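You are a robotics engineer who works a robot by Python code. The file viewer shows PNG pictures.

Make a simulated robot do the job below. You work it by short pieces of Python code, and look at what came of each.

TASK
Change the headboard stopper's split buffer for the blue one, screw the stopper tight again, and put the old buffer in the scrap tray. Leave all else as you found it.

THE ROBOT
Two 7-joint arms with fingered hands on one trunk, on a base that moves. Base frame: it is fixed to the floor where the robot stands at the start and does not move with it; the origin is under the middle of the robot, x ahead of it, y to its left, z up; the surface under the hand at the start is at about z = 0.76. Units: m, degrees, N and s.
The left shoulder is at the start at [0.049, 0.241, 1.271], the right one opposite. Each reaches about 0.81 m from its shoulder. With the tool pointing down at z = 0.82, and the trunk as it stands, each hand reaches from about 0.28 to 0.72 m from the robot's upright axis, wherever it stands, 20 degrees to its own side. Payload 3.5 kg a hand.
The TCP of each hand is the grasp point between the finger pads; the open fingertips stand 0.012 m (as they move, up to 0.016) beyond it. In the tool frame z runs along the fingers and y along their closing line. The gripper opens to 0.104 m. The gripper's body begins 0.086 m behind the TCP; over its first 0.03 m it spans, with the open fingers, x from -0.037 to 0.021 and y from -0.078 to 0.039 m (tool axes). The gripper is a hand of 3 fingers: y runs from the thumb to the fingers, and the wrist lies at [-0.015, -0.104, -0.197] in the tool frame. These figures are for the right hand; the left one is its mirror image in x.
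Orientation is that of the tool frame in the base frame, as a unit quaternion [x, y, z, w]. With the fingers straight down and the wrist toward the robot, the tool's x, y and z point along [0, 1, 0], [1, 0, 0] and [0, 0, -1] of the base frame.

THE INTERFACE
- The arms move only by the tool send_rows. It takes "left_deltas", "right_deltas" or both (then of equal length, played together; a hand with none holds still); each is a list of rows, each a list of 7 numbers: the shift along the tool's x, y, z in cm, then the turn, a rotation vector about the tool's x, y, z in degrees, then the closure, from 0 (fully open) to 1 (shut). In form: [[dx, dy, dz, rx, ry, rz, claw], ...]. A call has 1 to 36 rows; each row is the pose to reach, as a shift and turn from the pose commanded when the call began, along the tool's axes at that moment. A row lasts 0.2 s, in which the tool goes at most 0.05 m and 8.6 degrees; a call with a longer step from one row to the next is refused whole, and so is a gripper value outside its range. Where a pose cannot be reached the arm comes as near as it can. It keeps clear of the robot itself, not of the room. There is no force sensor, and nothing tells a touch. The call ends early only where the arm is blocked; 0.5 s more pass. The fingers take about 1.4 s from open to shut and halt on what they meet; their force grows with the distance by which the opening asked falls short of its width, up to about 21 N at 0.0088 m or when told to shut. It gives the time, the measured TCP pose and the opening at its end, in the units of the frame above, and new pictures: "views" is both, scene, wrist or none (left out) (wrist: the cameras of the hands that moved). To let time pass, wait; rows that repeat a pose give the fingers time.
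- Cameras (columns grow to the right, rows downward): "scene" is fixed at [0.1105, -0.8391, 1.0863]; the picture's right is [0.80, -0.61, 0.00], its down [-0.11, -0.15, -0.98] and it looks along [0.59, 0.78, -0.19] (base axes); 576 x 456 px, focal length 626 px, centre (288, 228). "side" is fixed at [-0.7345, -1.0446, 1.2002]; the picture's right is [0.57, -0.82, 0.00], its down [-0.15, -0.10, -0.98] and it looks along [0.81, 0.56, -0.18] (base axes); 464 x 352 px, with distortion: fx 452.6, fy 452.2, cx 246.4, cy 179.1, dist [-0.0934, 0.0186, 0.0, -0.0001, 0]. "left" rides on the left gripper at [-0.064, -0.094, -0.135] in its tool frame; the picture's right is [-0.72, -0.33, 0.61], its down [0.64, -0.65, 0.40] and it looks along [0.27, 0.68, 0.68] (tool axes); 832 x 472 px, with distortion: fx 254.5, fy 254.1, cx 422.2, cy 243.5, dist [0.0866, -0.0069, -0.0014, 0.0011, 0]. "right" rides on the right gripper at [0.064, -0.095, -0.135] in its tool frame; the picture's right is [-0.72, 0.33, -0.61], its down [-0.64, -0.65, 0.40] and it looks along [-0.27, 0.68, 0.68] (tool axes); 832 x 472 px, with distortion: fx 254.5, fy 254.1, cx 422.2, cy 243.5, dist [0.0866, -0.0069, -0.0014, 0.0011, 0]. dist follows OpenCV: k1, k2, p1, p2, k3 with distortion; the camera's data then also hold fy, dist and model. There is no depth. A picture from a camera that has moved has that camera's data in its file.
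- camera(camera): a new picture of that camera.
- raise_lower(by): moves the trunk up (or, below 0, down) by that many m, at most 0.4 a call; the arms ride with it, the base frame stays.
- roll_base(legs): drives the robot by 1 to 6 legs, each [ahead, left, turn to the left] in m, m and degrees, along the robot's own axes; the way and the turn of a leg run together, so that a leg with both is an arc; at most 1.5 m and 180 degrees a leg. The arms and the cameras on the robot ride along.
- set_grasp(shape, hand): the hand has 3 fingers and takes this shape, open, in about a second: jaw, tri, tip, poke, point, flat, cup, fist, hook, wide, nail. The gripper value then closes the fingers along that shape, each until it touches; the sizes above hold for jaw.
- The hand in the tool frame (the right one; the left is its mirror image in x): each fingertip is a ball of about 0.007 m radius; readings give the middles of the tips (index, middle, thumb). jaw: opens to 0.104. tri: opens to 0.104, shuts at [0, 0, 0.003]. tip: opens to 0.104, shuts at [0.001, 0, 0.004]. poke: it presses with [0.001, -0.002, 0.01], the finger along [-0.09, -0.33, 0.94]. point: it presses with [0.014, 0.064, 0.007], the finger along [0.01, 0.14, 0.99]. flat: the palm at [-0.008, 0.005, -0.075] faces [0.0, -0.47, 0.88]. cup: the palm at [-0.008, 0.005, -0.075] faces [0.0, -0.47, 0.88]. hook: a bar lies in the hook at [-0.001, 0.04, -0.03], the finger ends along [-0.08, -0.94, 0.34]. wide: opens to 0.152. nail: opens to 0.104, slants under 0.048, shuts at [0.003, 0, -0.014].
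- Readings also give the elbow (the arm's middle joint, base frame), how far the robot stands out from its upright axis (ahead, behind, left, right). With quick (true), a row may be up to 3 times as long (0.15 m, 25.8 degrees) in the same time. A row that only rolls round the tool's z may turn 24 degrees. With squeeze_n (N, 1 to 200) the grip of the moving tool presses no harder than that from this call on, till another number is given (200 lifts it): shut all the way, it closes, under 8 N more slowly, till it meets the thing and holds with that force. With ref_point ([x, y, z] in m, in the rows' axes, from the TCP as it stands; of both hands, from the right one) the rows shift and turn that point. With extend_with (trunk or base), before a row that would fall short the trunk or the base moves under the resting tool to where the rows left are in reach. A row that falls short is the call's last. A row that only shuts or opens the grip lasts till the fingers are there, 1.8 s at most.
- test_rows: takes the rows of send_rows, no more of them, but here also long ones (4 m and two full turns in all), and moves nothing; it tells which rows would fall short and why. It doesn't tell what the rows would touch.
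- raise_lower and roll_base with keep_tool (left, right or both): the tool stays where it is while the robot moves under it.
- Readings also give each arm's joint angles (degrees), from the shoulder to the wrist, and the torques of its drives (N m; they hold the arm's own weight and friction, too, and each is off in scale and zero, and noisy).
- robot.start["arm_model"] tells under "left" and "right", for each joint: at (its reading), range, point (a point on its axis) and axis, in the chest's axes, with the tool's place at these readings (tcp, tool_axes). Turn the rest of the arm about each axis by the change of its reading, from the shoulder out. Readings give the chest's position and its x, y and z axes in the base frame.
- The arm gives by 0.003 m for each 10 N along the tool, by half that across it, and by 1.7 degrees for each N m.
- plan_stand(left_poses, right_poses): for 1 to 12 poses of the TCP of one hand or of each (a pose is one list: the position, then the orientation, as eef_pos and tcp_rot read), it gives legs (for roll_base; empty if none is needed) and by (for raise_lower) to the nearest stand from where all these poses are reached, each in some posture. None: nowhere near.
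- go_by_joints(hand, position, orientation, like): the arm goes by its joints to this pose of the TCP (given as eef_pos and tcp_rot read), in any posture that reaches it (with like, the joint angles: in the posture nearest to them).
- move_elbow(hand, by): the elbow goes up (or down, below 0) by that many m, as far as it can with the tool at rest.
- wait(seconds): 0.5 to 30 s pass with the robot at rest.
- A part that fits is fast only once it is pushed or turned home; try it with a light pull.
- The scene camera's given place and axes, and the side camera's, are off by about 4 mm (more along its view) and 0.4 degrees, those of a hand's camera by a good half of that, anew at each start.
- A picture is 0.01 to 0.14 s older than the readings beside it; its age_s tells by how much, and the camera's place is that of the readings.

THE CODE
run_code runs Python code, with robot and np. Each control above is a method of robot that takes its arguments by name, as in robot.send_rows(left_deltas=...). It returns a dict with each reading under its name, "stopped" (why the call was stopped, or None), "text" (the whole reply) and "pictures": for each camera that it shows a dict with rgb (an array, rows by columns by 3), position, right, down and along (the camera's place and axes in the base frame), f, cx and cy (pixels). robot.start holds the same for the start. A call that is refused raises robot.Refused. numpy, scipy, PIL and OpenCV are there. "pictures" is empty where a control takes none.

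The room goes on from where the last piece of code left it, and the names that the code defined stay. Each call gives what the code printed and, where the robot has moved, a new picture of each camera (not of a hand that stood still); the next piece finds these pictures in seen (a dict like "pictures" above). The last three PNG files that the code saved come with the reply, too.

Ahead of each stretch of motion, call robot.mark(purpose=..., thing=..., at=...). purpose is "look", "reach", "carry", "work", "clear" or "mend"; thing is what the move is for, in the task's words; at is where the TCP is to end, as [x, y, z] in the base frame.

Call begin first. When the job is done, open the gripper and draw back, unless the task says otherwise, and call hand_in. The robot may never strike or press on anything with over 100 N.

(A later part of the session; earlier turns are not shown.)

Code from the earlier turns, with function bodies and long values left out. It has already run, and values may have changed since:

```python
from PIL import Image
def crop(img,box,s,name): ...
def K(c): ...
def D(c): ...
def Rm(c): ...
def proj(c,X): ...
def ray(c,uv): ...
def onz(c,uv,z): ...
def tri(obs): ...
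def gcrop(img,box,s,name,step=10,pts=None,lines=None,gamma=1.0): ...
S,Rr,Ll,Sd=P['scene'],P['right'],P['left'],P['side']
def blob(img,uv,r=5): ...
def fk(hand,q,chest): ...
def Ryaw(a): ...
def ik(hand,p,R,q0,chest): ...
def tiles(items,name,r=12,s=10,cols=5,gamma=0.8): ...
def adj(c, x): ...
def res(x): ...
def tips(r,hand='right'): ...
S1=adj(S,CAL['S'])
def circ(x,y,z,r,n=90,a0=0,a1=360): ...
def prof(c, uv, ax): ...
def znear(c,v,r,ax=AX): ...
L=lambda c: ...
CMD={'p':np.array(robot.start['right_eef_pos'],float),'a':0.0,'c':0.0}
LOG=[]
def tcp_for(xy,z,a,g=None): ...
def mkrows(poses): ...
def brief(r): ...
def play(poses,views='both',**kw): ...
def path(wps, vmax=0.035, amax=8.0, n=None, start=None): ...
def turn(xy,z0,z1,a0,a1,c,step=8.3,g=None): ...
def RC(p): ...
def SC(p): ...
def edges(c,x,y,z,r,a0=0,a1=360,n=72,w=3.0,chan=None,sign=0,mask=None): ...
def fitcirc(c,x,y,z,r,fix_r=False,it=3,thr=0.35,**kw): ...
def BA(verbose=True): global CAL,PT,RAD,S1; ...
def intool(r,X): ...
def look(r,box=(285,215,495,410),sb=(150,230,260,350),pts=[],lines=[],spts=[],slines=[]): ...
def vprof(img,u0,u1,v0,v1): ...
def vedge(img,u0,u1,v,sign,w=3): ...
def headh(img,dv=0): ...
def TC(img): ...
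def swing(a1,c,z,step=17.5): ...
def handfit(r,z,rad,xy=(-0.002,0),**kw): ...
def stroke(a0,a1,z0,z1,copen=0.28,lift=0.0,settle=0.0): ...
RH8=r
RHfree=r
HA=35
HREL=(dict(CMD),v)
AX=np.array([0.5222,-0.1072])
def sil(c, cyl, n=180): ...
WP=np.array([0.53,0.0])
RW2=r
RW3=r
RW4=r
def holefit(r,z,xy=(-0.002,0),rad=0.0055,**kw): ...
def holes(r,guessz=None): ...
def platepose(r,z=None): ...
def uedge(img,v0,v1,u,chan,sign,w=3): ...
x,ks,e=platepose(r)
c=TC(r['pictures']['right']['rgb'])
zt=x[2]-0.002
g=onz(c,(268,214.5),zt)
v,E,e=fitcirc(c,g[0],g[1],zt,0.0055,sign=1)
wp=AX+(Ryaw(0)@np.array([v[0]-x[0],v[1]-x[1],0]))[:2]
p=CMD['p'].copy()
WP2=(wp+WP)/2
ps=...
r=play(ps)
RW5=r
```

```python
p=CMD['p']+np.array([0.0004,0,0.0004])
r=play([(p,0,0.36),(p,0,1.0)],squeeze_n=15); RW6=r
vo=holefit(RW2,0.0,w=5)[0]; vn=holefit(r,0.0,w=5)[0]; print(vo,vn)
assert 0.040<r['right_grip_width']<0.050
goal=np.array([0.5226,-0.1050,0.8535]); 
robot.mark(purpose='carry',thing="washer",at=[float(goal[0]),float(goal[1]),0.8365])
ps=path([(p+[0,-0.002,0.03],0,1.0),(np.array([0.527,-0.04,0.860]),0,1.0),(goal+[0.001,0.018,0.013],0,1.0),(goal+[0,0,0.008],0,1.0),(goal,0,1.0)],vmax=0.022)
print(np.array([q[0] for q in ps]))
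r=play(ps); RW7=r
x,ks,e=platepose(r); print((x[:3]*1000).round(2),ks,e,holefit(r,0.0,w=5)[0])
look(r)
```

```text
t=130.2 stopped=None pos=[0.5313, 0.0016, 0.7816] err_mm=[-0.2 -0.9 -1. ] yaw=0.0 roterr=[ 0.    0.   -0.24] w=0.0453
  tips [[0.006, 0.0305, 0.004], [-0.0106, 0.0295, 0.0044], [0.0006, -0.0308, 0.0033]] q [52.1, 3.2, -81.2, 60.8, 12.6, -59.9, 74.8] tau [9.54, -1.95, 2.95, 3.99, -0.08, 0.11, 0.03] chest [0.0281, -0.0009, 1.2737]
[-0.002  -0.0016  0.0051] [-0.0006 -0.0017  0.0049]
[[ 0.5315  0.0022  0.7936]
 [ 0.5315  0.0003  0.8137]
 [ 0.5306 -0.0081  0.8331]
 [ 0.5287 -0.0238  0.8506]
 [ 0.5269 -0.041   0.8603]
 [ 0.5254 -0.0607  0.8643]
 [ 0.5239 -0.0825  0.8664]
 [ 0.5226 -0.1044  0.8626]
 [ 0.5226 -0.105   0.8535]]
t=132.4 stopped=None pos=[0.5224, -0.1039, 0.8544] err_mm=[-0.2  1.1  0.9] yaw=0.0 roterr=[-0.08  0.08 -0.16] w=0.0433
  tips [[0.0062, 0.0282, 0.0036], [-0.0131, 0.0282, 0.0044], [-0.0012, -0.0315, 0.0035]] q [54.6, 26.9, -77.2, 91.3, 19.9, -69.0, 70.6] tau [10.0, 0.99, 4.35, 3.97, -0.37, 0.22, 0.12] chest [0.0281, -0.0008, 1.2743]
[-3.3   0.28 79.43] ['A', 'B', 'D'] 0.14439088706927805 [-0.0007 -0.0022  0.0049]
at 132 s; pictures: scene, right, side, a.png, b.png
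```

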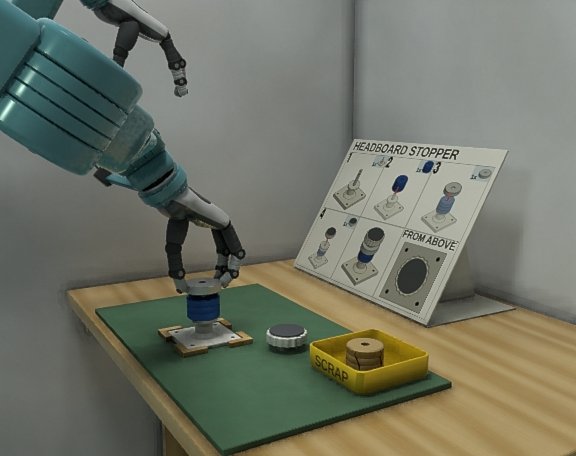

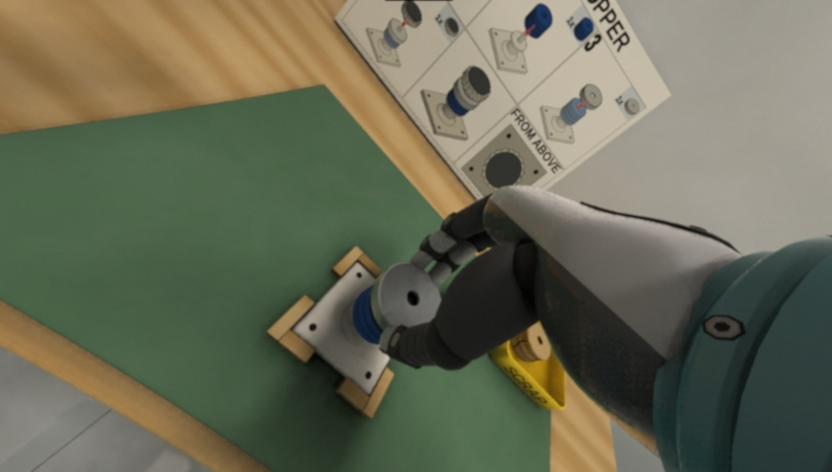

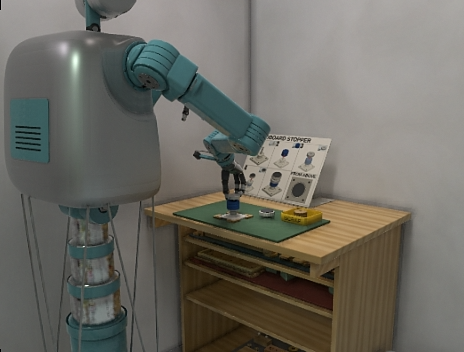

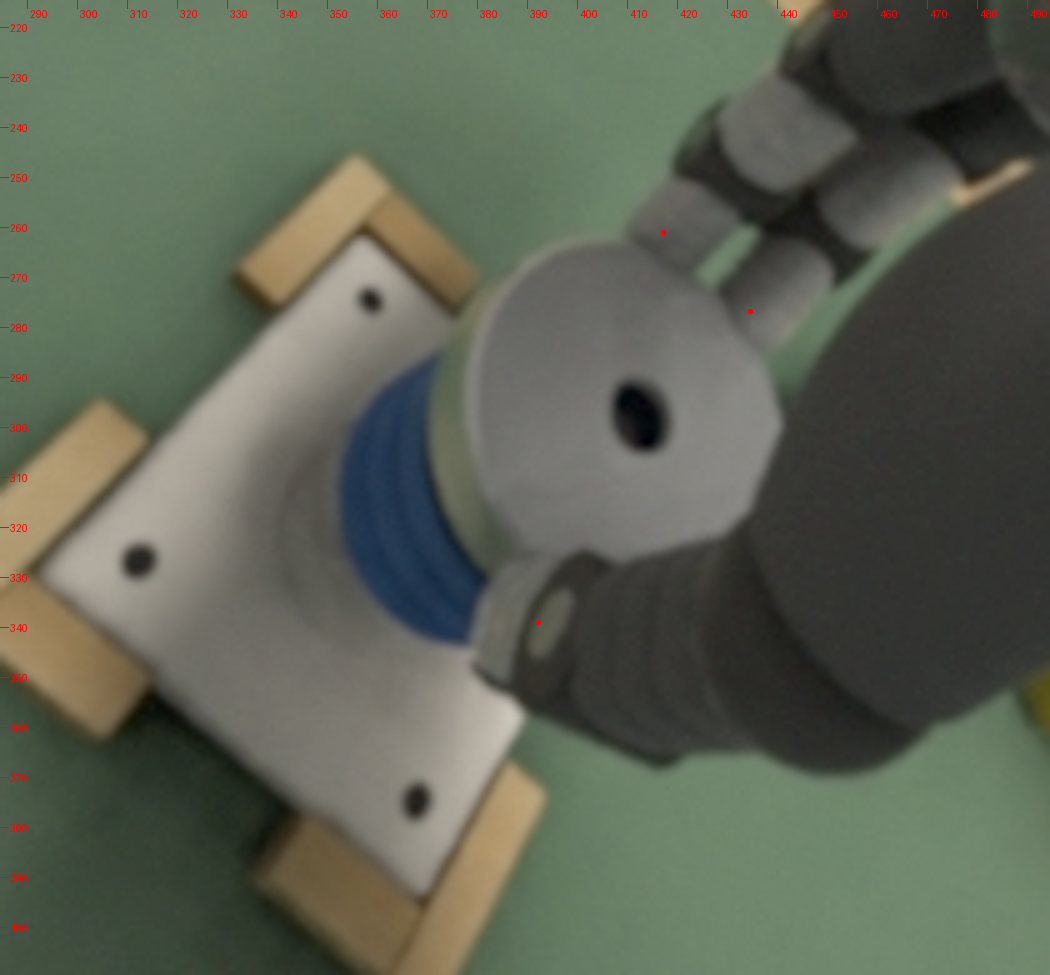

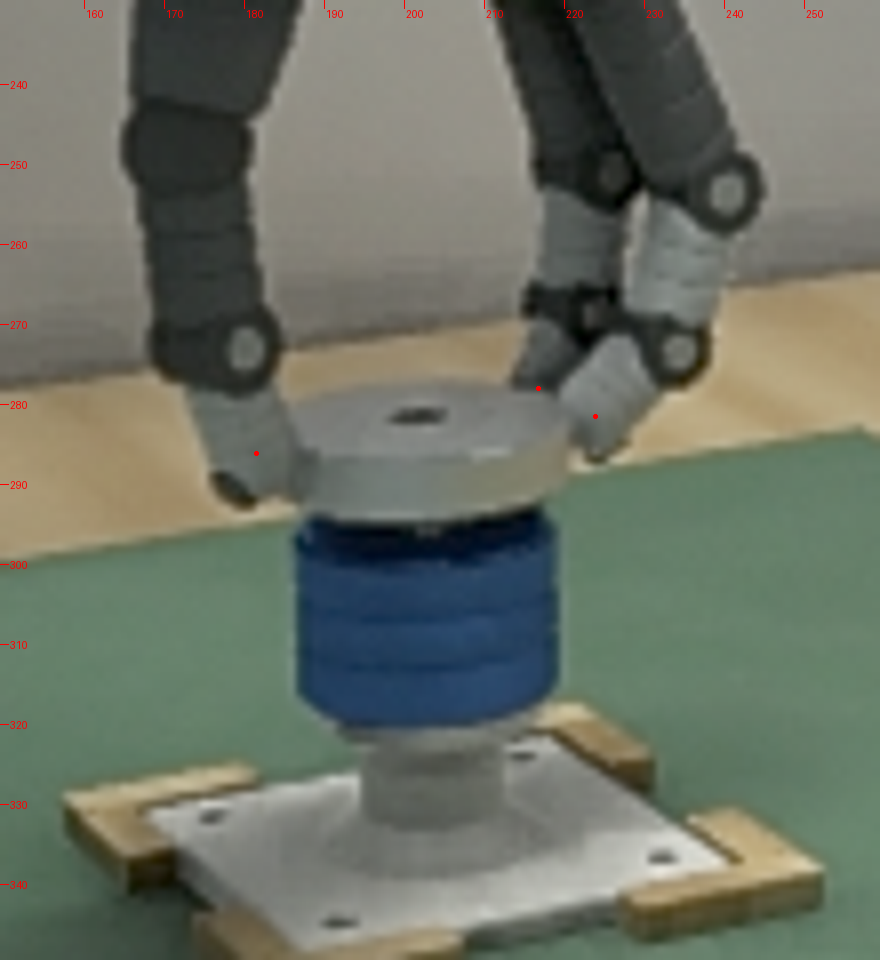

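```python
p=CMD['p']+np.array([0.0009,-0.0016,0])
r=play([(p-[0,0,0.002],0,1.0),(p-[0,0,0.0045],0,1.0)]); RW8=r
x,ks,e=platepose(r); print((x[:3]*1000).round(2),ks,e,holefit(r,0.0011,w=5)[0])
im=r['pictures']['scene']['rgb']; print(blob(im,(202.5,284.5),4), blob(RW2['pictures']['scene']['rgb'],(201.7,282),4))
im0=RW5['pictures']['scene']['rgb']
print([blob(im,uv,3) for uv in [(176,331.5),(191.8,344.6),(232.2,336.5),(214.7,323.9)]])
look(r)
```

```text
t=133.2 stopped=None pos=[0.5229, -0.106, 0.8478] err_mm=[-0.6  0.6 -1.2] yaw=0.0 roterr=[-0.08  0.08 -0.24] w=0.0428
  tips [[0.0062, 0.0282, 0.0036], [-0.011, 0.0279, 0.0046], [-0.0012, -0.0315, 0.0035]] q [54.3, 26.8, -77.2, 90.3, 19.7, -68.1, 70.5] tau [10.1, 0.68, 4.49, 3.56, -0.33, 0.24, -0.02] chest [0.028, -0.0009, 1.2743]
[-1.63 -1.19 73.83] ['A', 'B', 'D'] 0.12297705347674537 [-0.0009 -0.0017  0.005 ]
[203.2404 285.4881] [201.7151 282.3131]
[array([175.6224, 330.5996]), array([191.8749, 345.0038]), array([232.1953, 335.3092]), array([214.4942, 322.5659])]
at 133 s; pictures: scene, right, side, a.png, b.png
```

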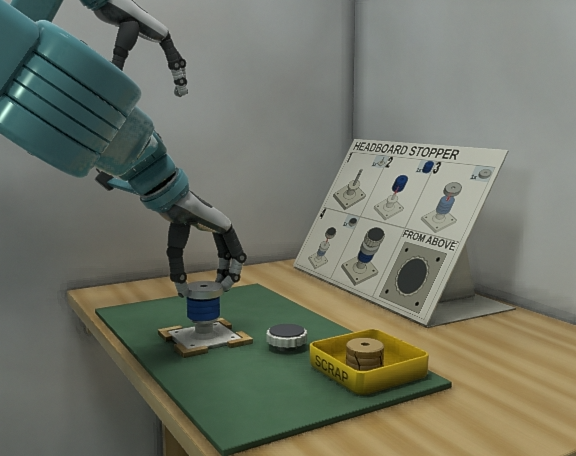

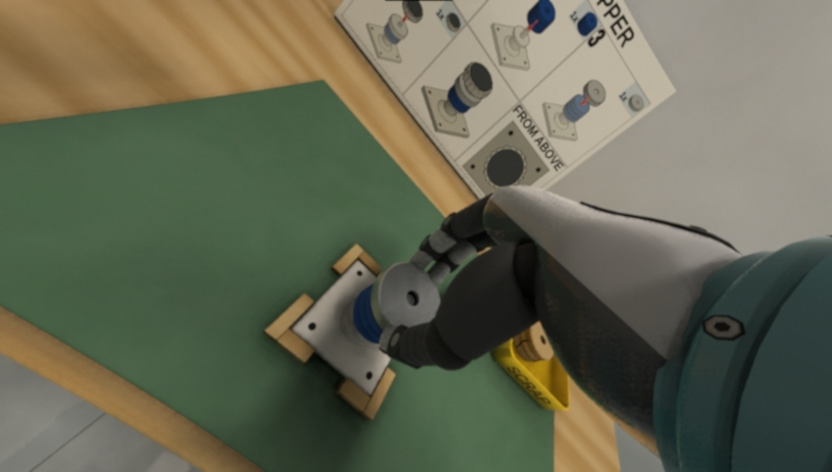

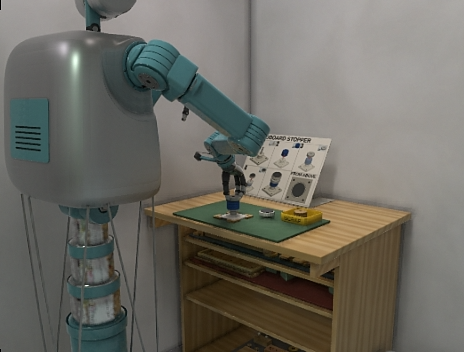

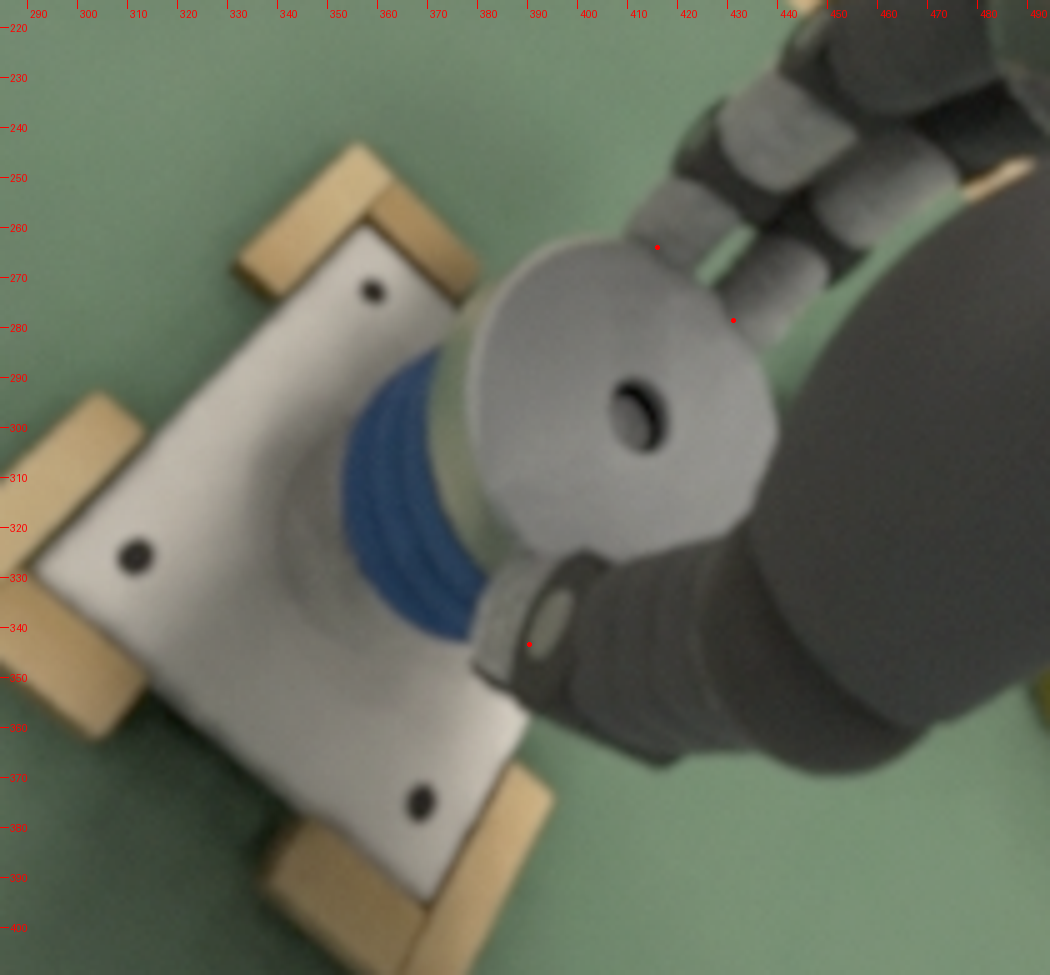

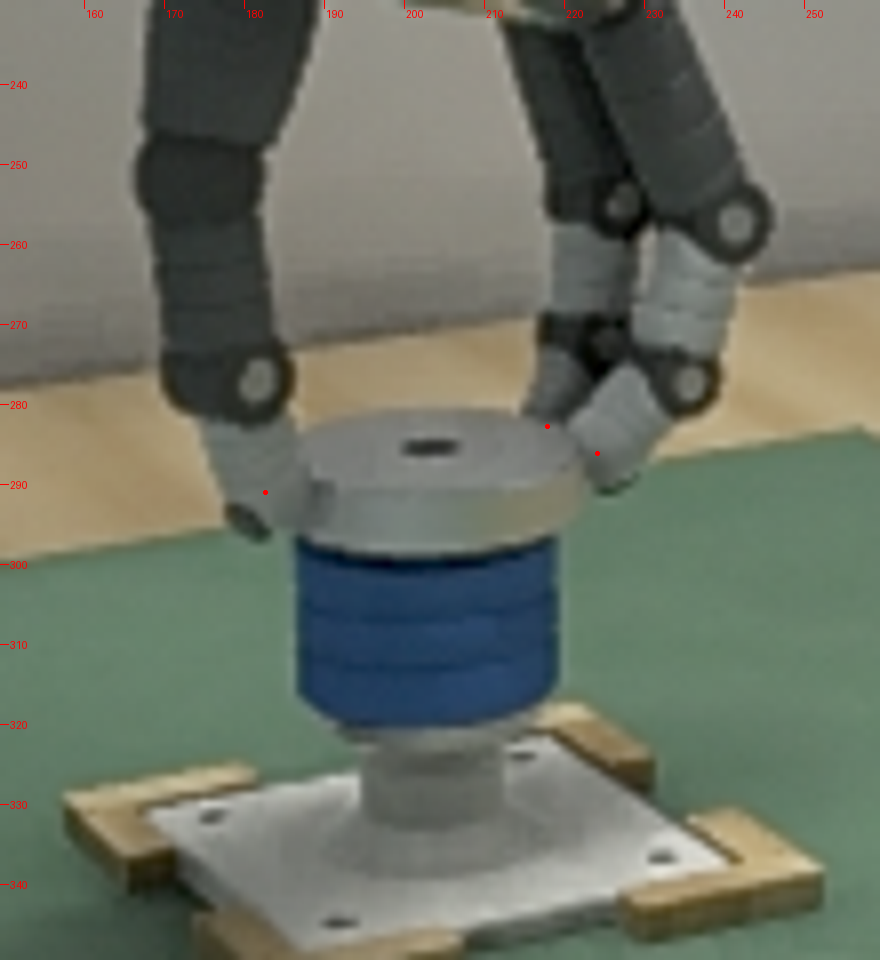

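```python
p=CMD['p']+np.array([-0.0004,0,0])
r=play([(np.array([p[0],p[1],z]),0,1.0) for z in (0.847,0.8445,0.842,0.8395,0.8368)]); RW9=r
x,ks,e=platepose(r); print((x[:3]*1000).round(2),ks,e)
im=r['pictures']['scene']['rgb']; print(vedge(im,198,206,306.5,-1))
look(r)
```

```text
t=134.4 stopped=None pos=[0.5227, -0.1068, 0.8366] err_mm=[-0.4 -0.2 -0.2] yaw=0.0 roterr=[-0.08  0.08 -0.16] w=0.0428
  tips [[0.0062, 0.0282, 0.0036], [-0.011, 0.0279, 0.0046], [0.0005, -0.0307, 0.003]] q [53.2, 26.3, -77.5, 88.7, 18.5, -66.6, 70.8] tau [9.48, 0.7, 4.03, 3.11, -0.32, 0.21, 0.04] chest [0.0278, -0.0009, 1.2743]
[-1.27  0.24 62.29] ['A', 'B', 'D'] 0.09232631280633541
306.8308270676692
at 134 s; pictures: scene, right, side, a.png, b.png
```

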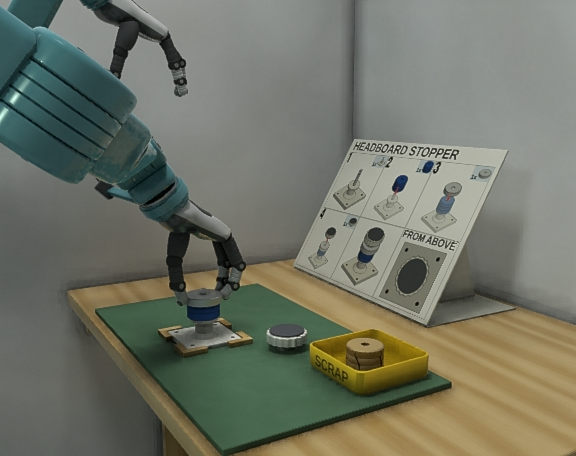

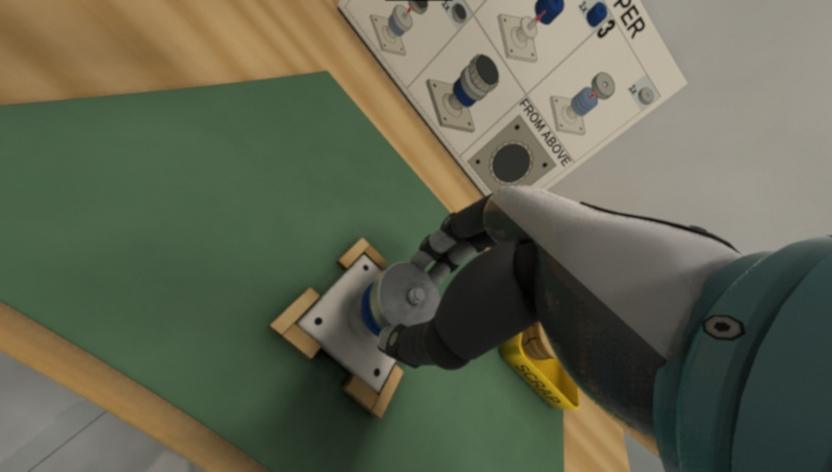

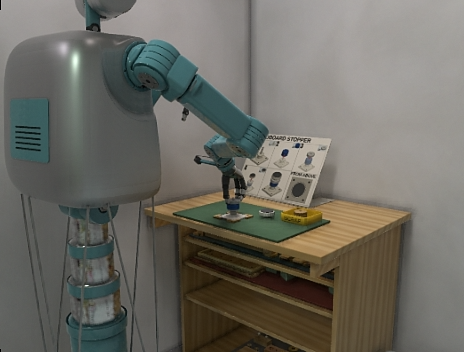

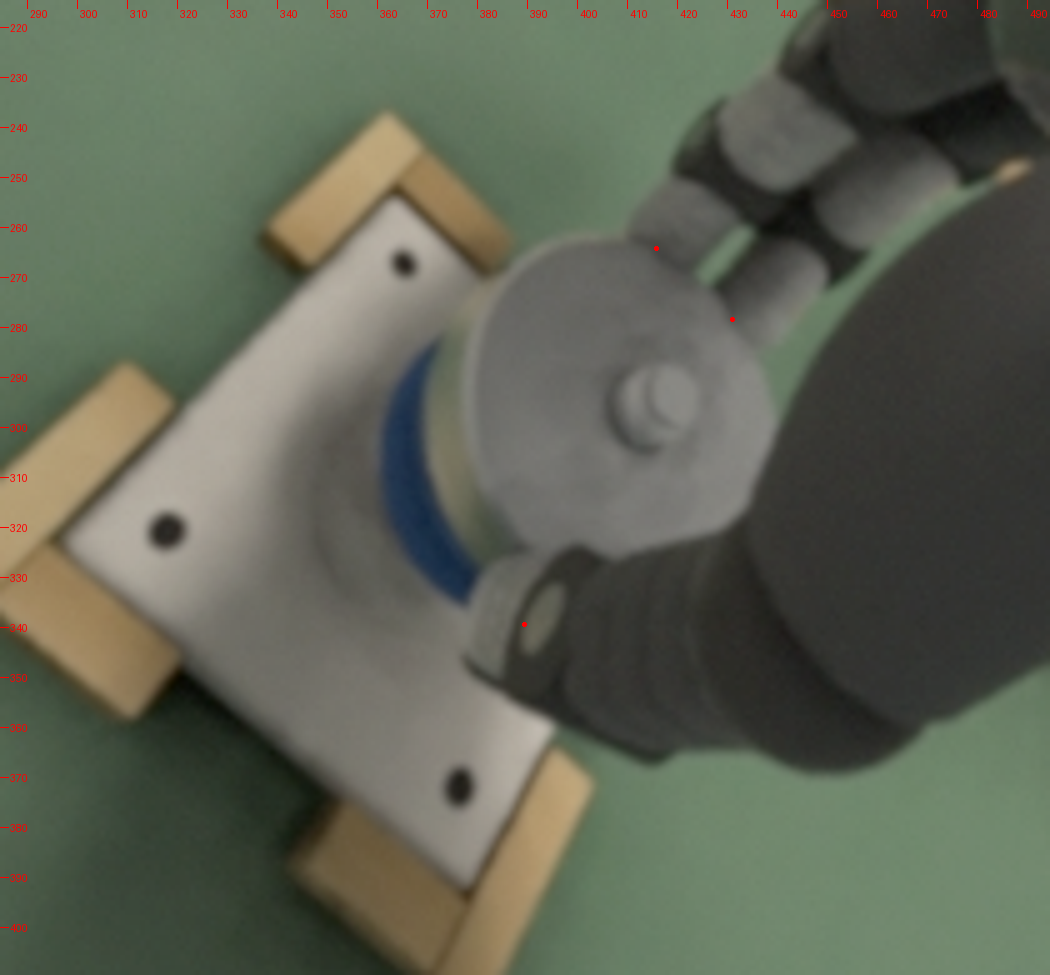

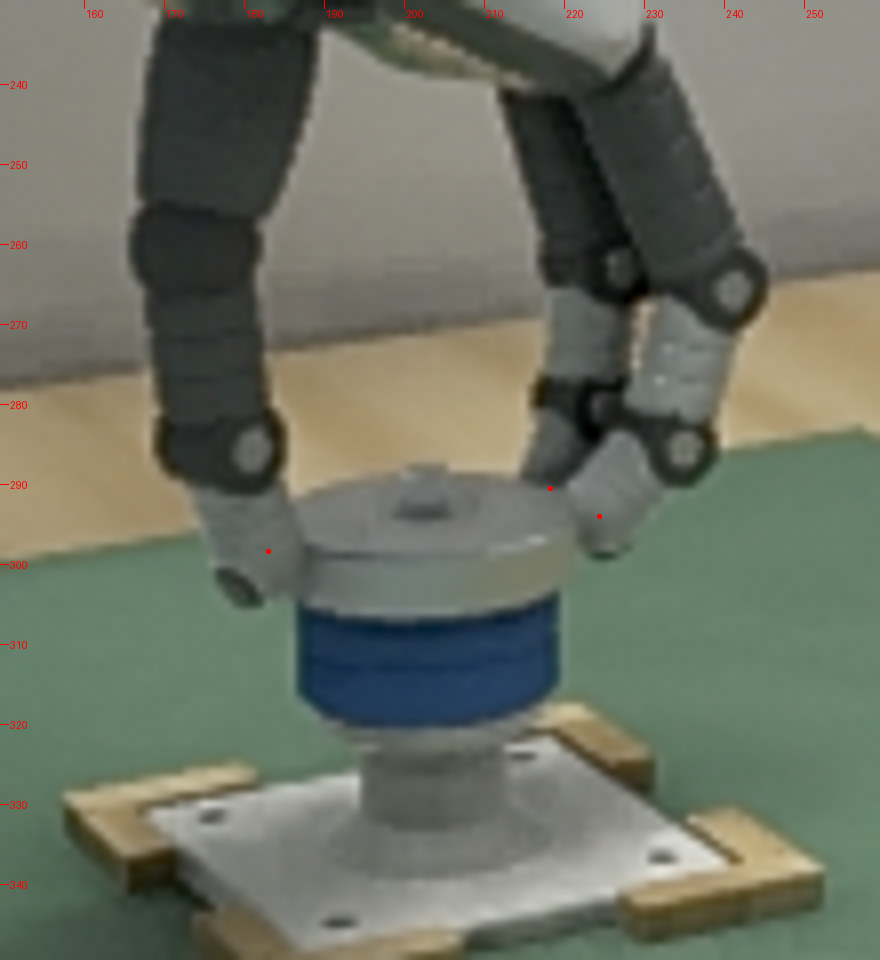

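```python
p=CMD['p'].copy()
robot.mark(purpose='clear',thing="washer",at=[float(x) for x in p+[0,0,0.028]])
r=play([(p,0,0.30)]); RW10=r
hp=HREL[0]['p']+np.array([0,0,0.0006]); print(HREL)
robot.mark(purpose='reach',thing="stopper's head",at=[float(x) for x in hp])
ps=path([(p+[0.002,-0.002,0.027],2,0.29),(np.array([0.565,-0.160,0.858]),20,0.28),(hp+[-0.003,0.004,0.035],33,0.28),(hp+[0,0,0.014],HA,0.28),(hp,HA,0.28)],vmax=0.022)
print(np.array([[*q[0],q[1]] for q in ps]))
r=play(ps); RH0=r
v,E=handfit(r,-0.006,0.024,sign=1,fix_r=True)
look(r,sb=(170,270,320,375),pts=E)
```

```text
t=135.7 stopped=None pos=[0.5233, -0.1072, 0.8358] err_mm=[ 0.2 -0.6 -1. ] yaw=0.0 roterr=[-0.08  0.08 -0.24] w=0.0753
  tips [[0.0057, 0.0428, 0.004], [-0.0111, 0.0426, 0.0042], [0.0005, -0.0447, 0.0023]] q [53.1, 26.3, -77.5, 88.6, 18.5, -66.5, 70.8] tau [10.51, 0.62, 4.44, 4.16, -0.31, 0.14, 0.03] chest [0.028, -0.0009, 1.2743]
({'p': array([ 0.5959, -0.2004,  0.7857]), 'a': 35, 'c': 0.3}, array([-0.0032, -0.0013,  0.024 ]))
[[ 0.5235 -0.107   0.8508  0.4463]
 [ 0.5258 -0.1094  0.8638  2.5142]
 [ 0.536  -0.1223  0.8629  7.3876]
 [ 0.5516 -0.1425  0.8608 14.1193]
 [ 0.5655 -0.1606  0.8578 20.2219]
 [ 0.5772 -0.1758  0.8493 25.4967]
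 [ 0.5877 -0.1895  0.8344 30.3076]
 [ 0.5937 -0.1975  0.8175 33.566 ]
 [ 0.5959 -0.2004  0.7967 35.    ]
 [ 0.5959 -0.2004  0.7863 35.    ]]
t=138.1 stopped=None pos=[0.5964, -0.2025, 0.7864] err_mm=[ 0.5 -2.1  0.1] yaw=35.0 roterr=[ 0.05  0.1  -0.18] w=0.0761
  tips [[0.006, 0.0434, 0.0038], [-0.0106, 0.0437, 0.0045], [0.0005, -0.0447, 0.0023]] q [59.3, 26.4, -79.9, 48.5, 83.3, -29.0, -20.7] tau [11.85, 2.0, 3.56, 2.64, 0.15, 0.47, 0.1] chest [0.0285, 0.0002, 1.2724]
in tool [-1.52 -1.9  24.  ] n 28 e 0.1
at 138 s; pictures: scene, right, side, a.png, b.png
```

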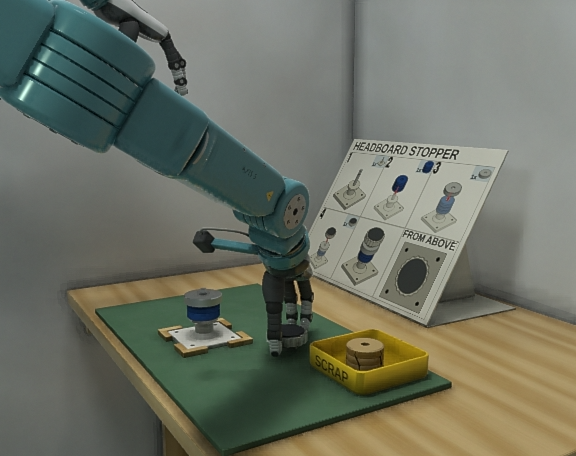

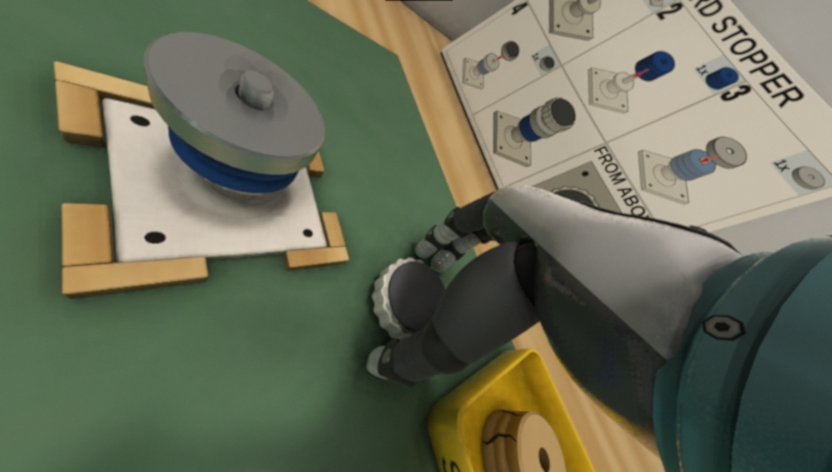

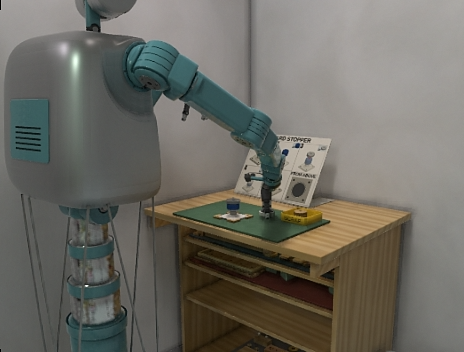

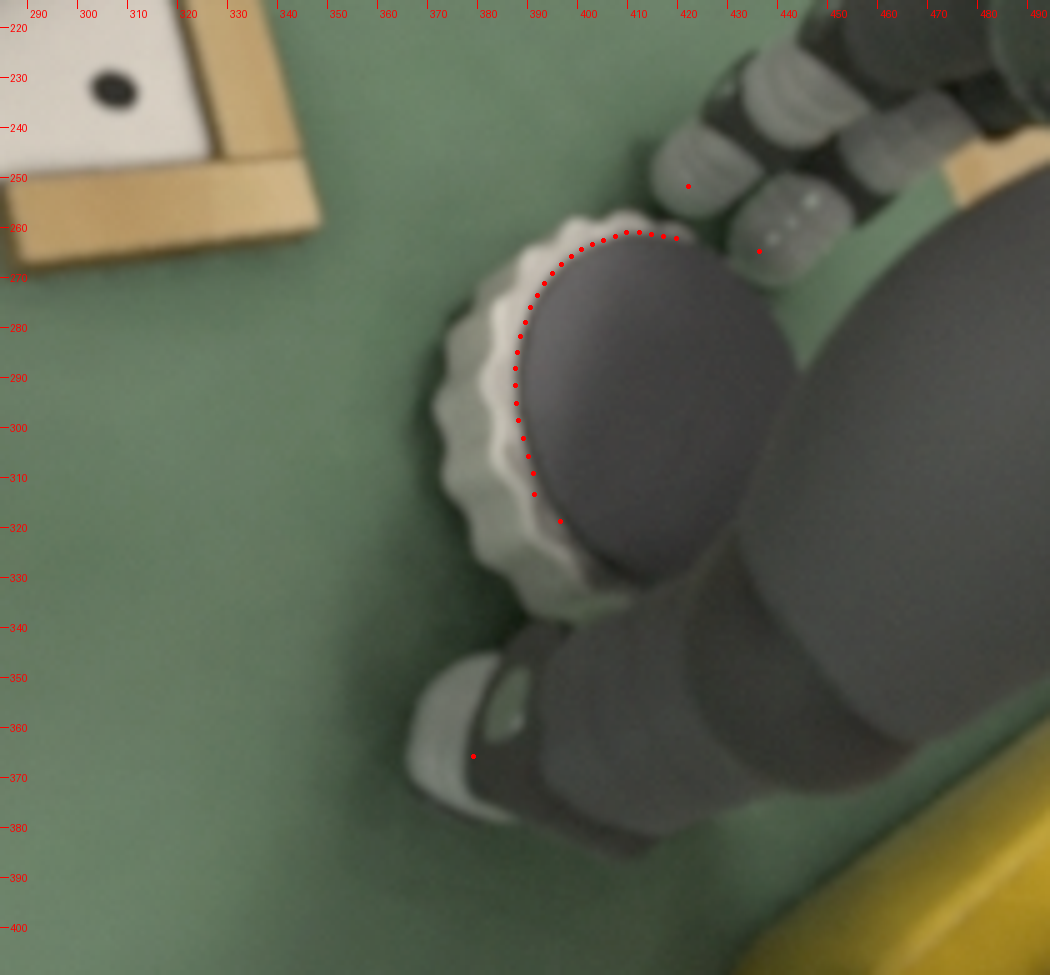

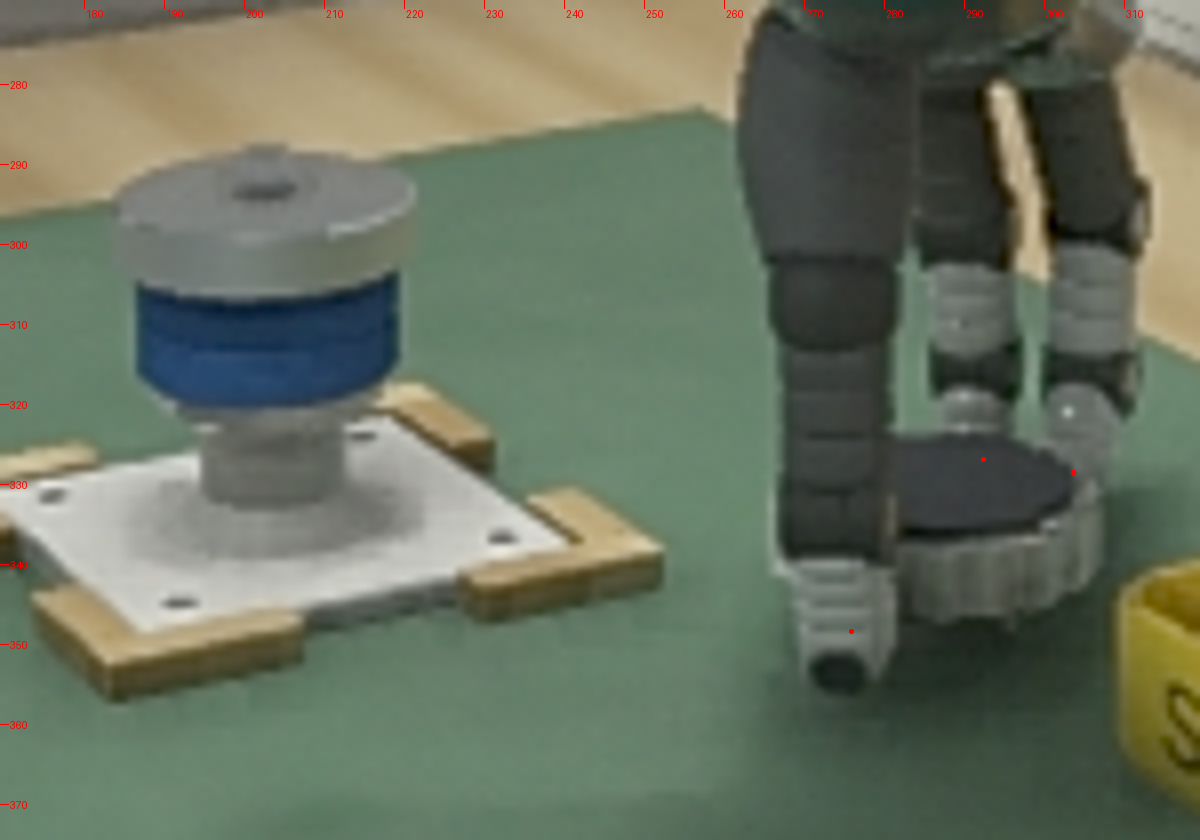

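```python
p=CMD['p']+Ryaw(HA)@np.array([0.0009,0,0])
r=play([(p,HA,0.36),(p,HA,1.0)],squeeze_n=200); RH1=r
v,E=handfit(r,-0.006,0.024,sign=1,fix_r=True)
assert 0.040<r['right_grip_width']<0.050
goal=np.array([*RHfree['cmd']['p'][:2],0.8655]); print(goal)
robot.mark(purpose='carry',thing="stopper's head",at=[float(goal[0]),float(goal[1]),0.860])
ps=path([(p+[-0.002,0.003,0.03],HA+5,1.0),(np.array([0.568,-0.168,0.872]),66,1.0),(goal+[0.005,-0.007,0.012],99,1.0),(goal+[0,0,0.006],105,1.0),(goal,105,1.0)],vmax=0.024)
print(np.array([[*q[0],q[1]] for q in ps])); t=robot.test_rows(right_deltas=mkrows(ps))['text']; assert 'every row' in t,t
r=play(ps); RH2=r
v,E=handfit(r,-0.006,0.024,sign=1,fix_r=True)
for q in (LOG[3],RH8,RHfree,r):
    x,ks,e=platepose(q); print((x[:3]*1000).round(2),ks,round(e,2),q['cmd']['p']); handfit(q,-0.006,0.024,sign=1,fix_r=True)
print(headh(r['pictures']['scene']['rgb'],-8))
look(r,pts=E)
```

```text
t=140.3 stopped=None pos=[0.5959, -0.2006, 0.7846] err_mm=[ 0.6 -1.  -1.7] yaw=35.0 roterr=[ 0.    0.   -0.28] w=0.0454
  tips [[0.0058, 0.0302, 0.0045], [-0.011, 0.03, 0.0043], [0.0004, -0.0328, 0.0031]] q [59.2, 26.4, -80.1, 48.7, 82.8, -28.8, -20.2] tau [12.14, 2.05, 3.56, 2.24, 0.2, 0.44, 0.04] chest [0.0284, 0.0001, 1.2724]
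in tool [-3.36  0.22 24.  ] n 27 e 0.06
[ 0.5211 -0.1073  0.8655]
[[  0.595   -0.199    0.7974  36.4217]
 [  0.5932  -0.1964   0.8174  40.2822]
 [  0.5888  -0.1913   0.8366  46.0497]
 [  0.5816  -0.1833   0.8549  53.4021]
 [  0.5732  -0.1741   0.8682  61.2166]
 [  0.5652  -0.1646   0.8728  68.464 ]
 [  0.5562  -0.1535   0.8746  75.4706]
 [  0.5465  -0.1412   0.8761  82.4771]
 [  0.537   -0.1289   0.877   89.4836]
 [  0.5286  -0.1178   0.8775  96.4902]
 [  0.5216  -0.108    0.8738 104.3411]
 [  0.5211  -0.1073   0.8655 105.    ]]
t=143.2 stopped=None pos=[0.5205, -0.1069, 0.864] err_mm=[-0.6  0.4 -1.5] yaw=105.0 roterr=[-0.03  0.23 -0.18] w=0.0443
  tips [[0.0058, 0.0302, 0.0045], [-0.011, 0.03, 0.0043], [0.0011, -0.0318, 0.003]] q [67.0, 17.6, -75.3, 46.1, 105.2, -71.3, -88.1] tau [13.2, 0.33, 3.82, 2.58, 0.59, -0.08, 0.05] chest [0.0284, 0.0001, 1.2726]
in tool [-3.23 -0.13 24.  ] n 39 e 0.19
[-2.63 -0.61 80.17] ['A', 'B', 'C'] 0.26 [ 0.5213 -0.1074  0.8558]
in tool [-2.33 -1.39 24.  ] n 35 e 0.14
[-3.59 -1.48 85.42] ['A', 'B', 'C'] 0.34 [ 0.5211 -0.1073  0.8621]
in tool [-3.3  -2.91 24.  ] n 35 e 0.19
[-3.69 -0.17 88.65] ['A', 'B', 'C'] 0.81 [ 0.5211 -0.1073  0.863 ]
in tool [-2.64 -1.86 24.  ] n 36 e 0.13
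[-3.44 -0.91 91.23] ['A', 'B', 'C'] 0.96 [ 0.5211 -0.1073  0.8655]
in tool [-3.23 -0.13 24.  ] n 39 e 0.19
[272.04 281.94 286.26 306.84 345.23]
at 143 s; pictures: scene, right, side, a.png, b.png
```

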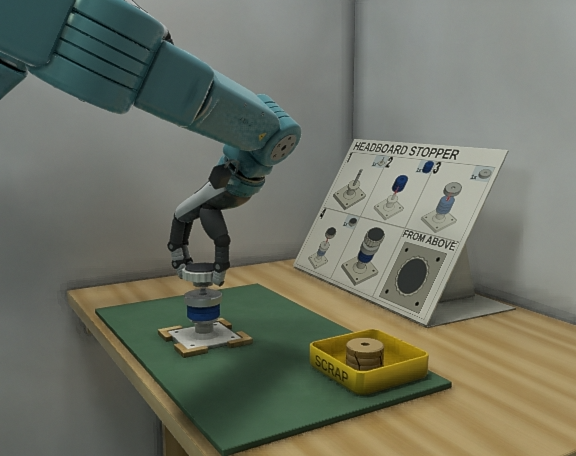

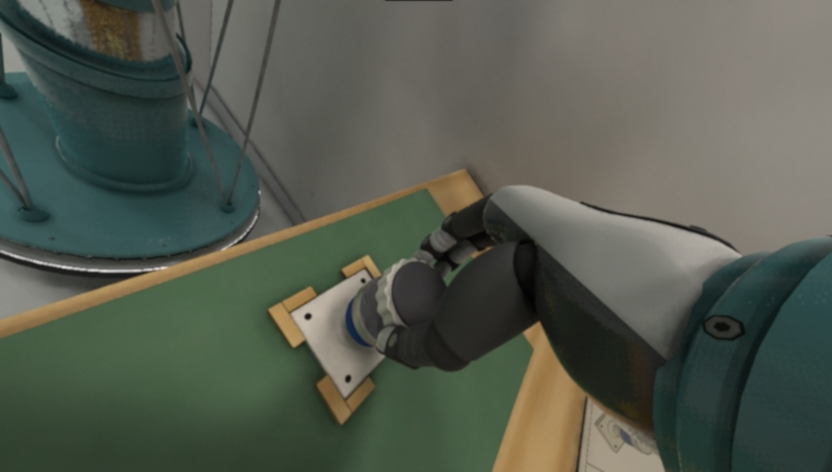

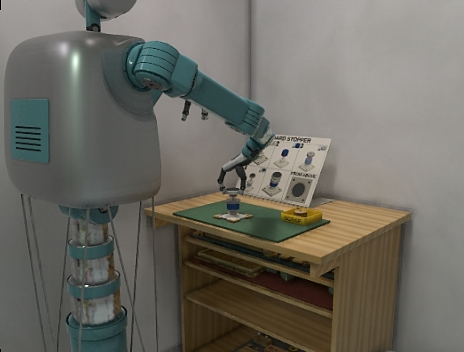

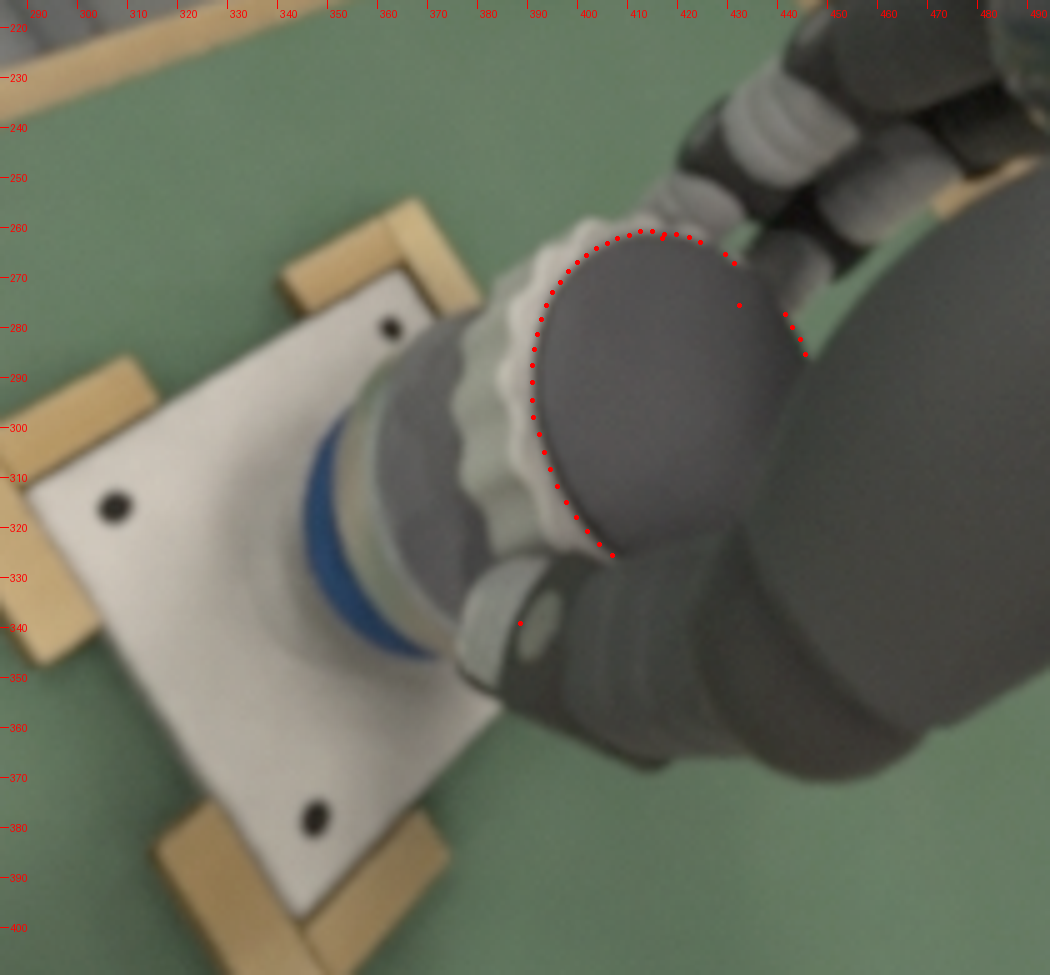

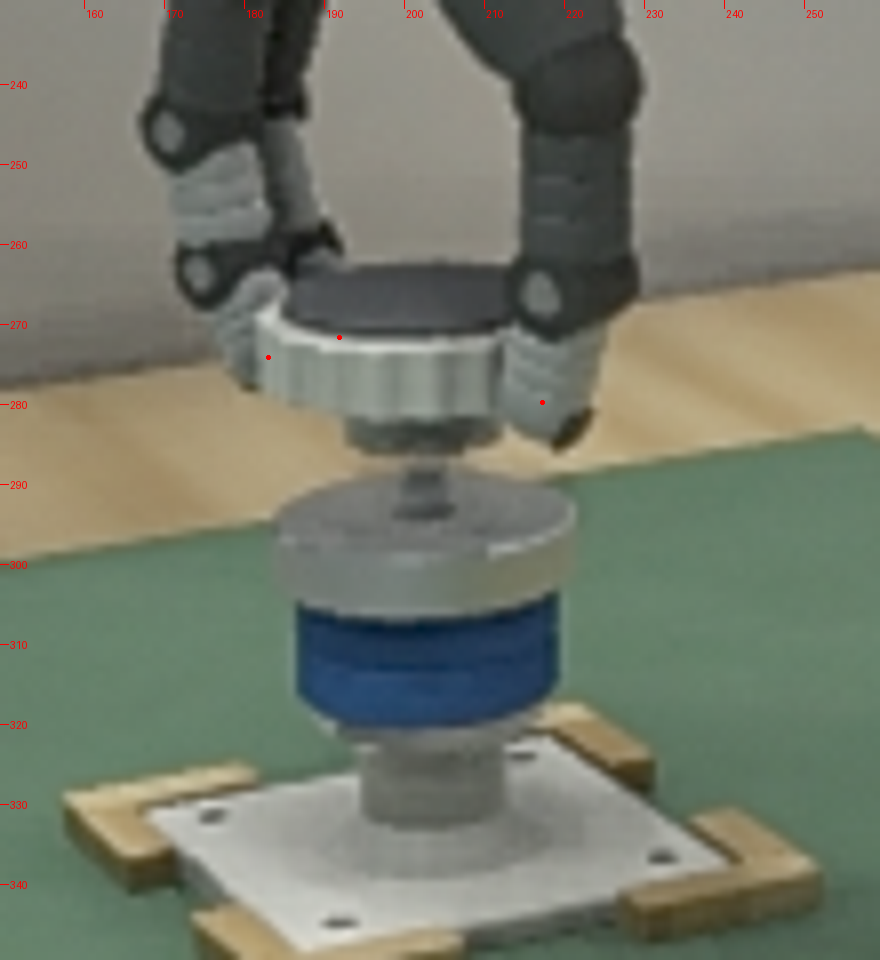

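```python
im=r['pictures']['scene']['rgb']
ia=RHfree['pictures']['scene']['rgb']; i0=S['rgb']
def strip(ims,box,s,name):
    w=(box[2]-box[0])*s;h=(box[3]-box[1])*s; o=Image.new('RGB',(w*len(ims),h))
    for i,(a,dz) in enumerate(ims):
        st=[(.860+dz,.024),(.8455+dz,.0275),(.8355+dz,.0137)]
        gcrop(a,box,s,'t.png',gamma=0.7,step=5,lines=[proj(S1,circ(0.5225,-0.1068,z,rr)) for z,rr in st]); o.paste(Image.open('t.png'),(w*i,0))
    o.save(name)
strip([(i0,0),(ia,0.0088),(im,0.0138)],(177,255,228,310),10,'a.png')
for q in (i0,ia,im):
    dv={id(i0):0,id(ia):-6.3,id(im):-9.9}[id(q)]
    print([round(vedge(q,u,u+3,v+dv,1,2)-dv,2) for u,v in [(188,280),(193,281.5),(200,282),(206,281.7)]],[round(vedge(q,u,u+3,v+dv,-1,2)-dv,2) for u,v in [(193,272),(200,271),(206,271)]])
print('hub',uedge(im,283,285,192.7,(1,1,1),-1),uedge(im,283,285,211.9,(1,1,1),1),'stud',uedge(im,288,289,199.6,(1,0,-1),-1),uedge(im,288,289,205.6,(1,0,-1),1))
print(holes(r),holes(RHfree))
```

```text
[np.float64(280.6), np.float64(281.61), np.float64(281.85), np.float64(281.47)] [np.float64(270.5), np.float64(270.5), np.float64(271.5)]
[np.float64(280.6), np.float64(281.53), np.float64(281.91), np.float64(281.57)] [np.float64(272.56), np.float64(271.86), np.float64(271.86)]
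[np.float64(281.06), np.float64(281.89), np.float64(282.0), np.float64(281.69)] [np.float64(272.71), np.float64(272.17), np.float64(272.22)]
hub 192.75705329153604 212.16964285714286 stud 199.5 205.56666666666666
{'A': array([364.4941, 282.0271]), 'B': array([307.5918, 316.0565]), 'C': array([347.674 , 378.3313])} {'A': array([365.7546, 280.7025]), 'B': array([309.5141, 315.0933]), 'C': array([350.1759, 377.4546])}
at 143 s; pictures: t.png, a.png
```

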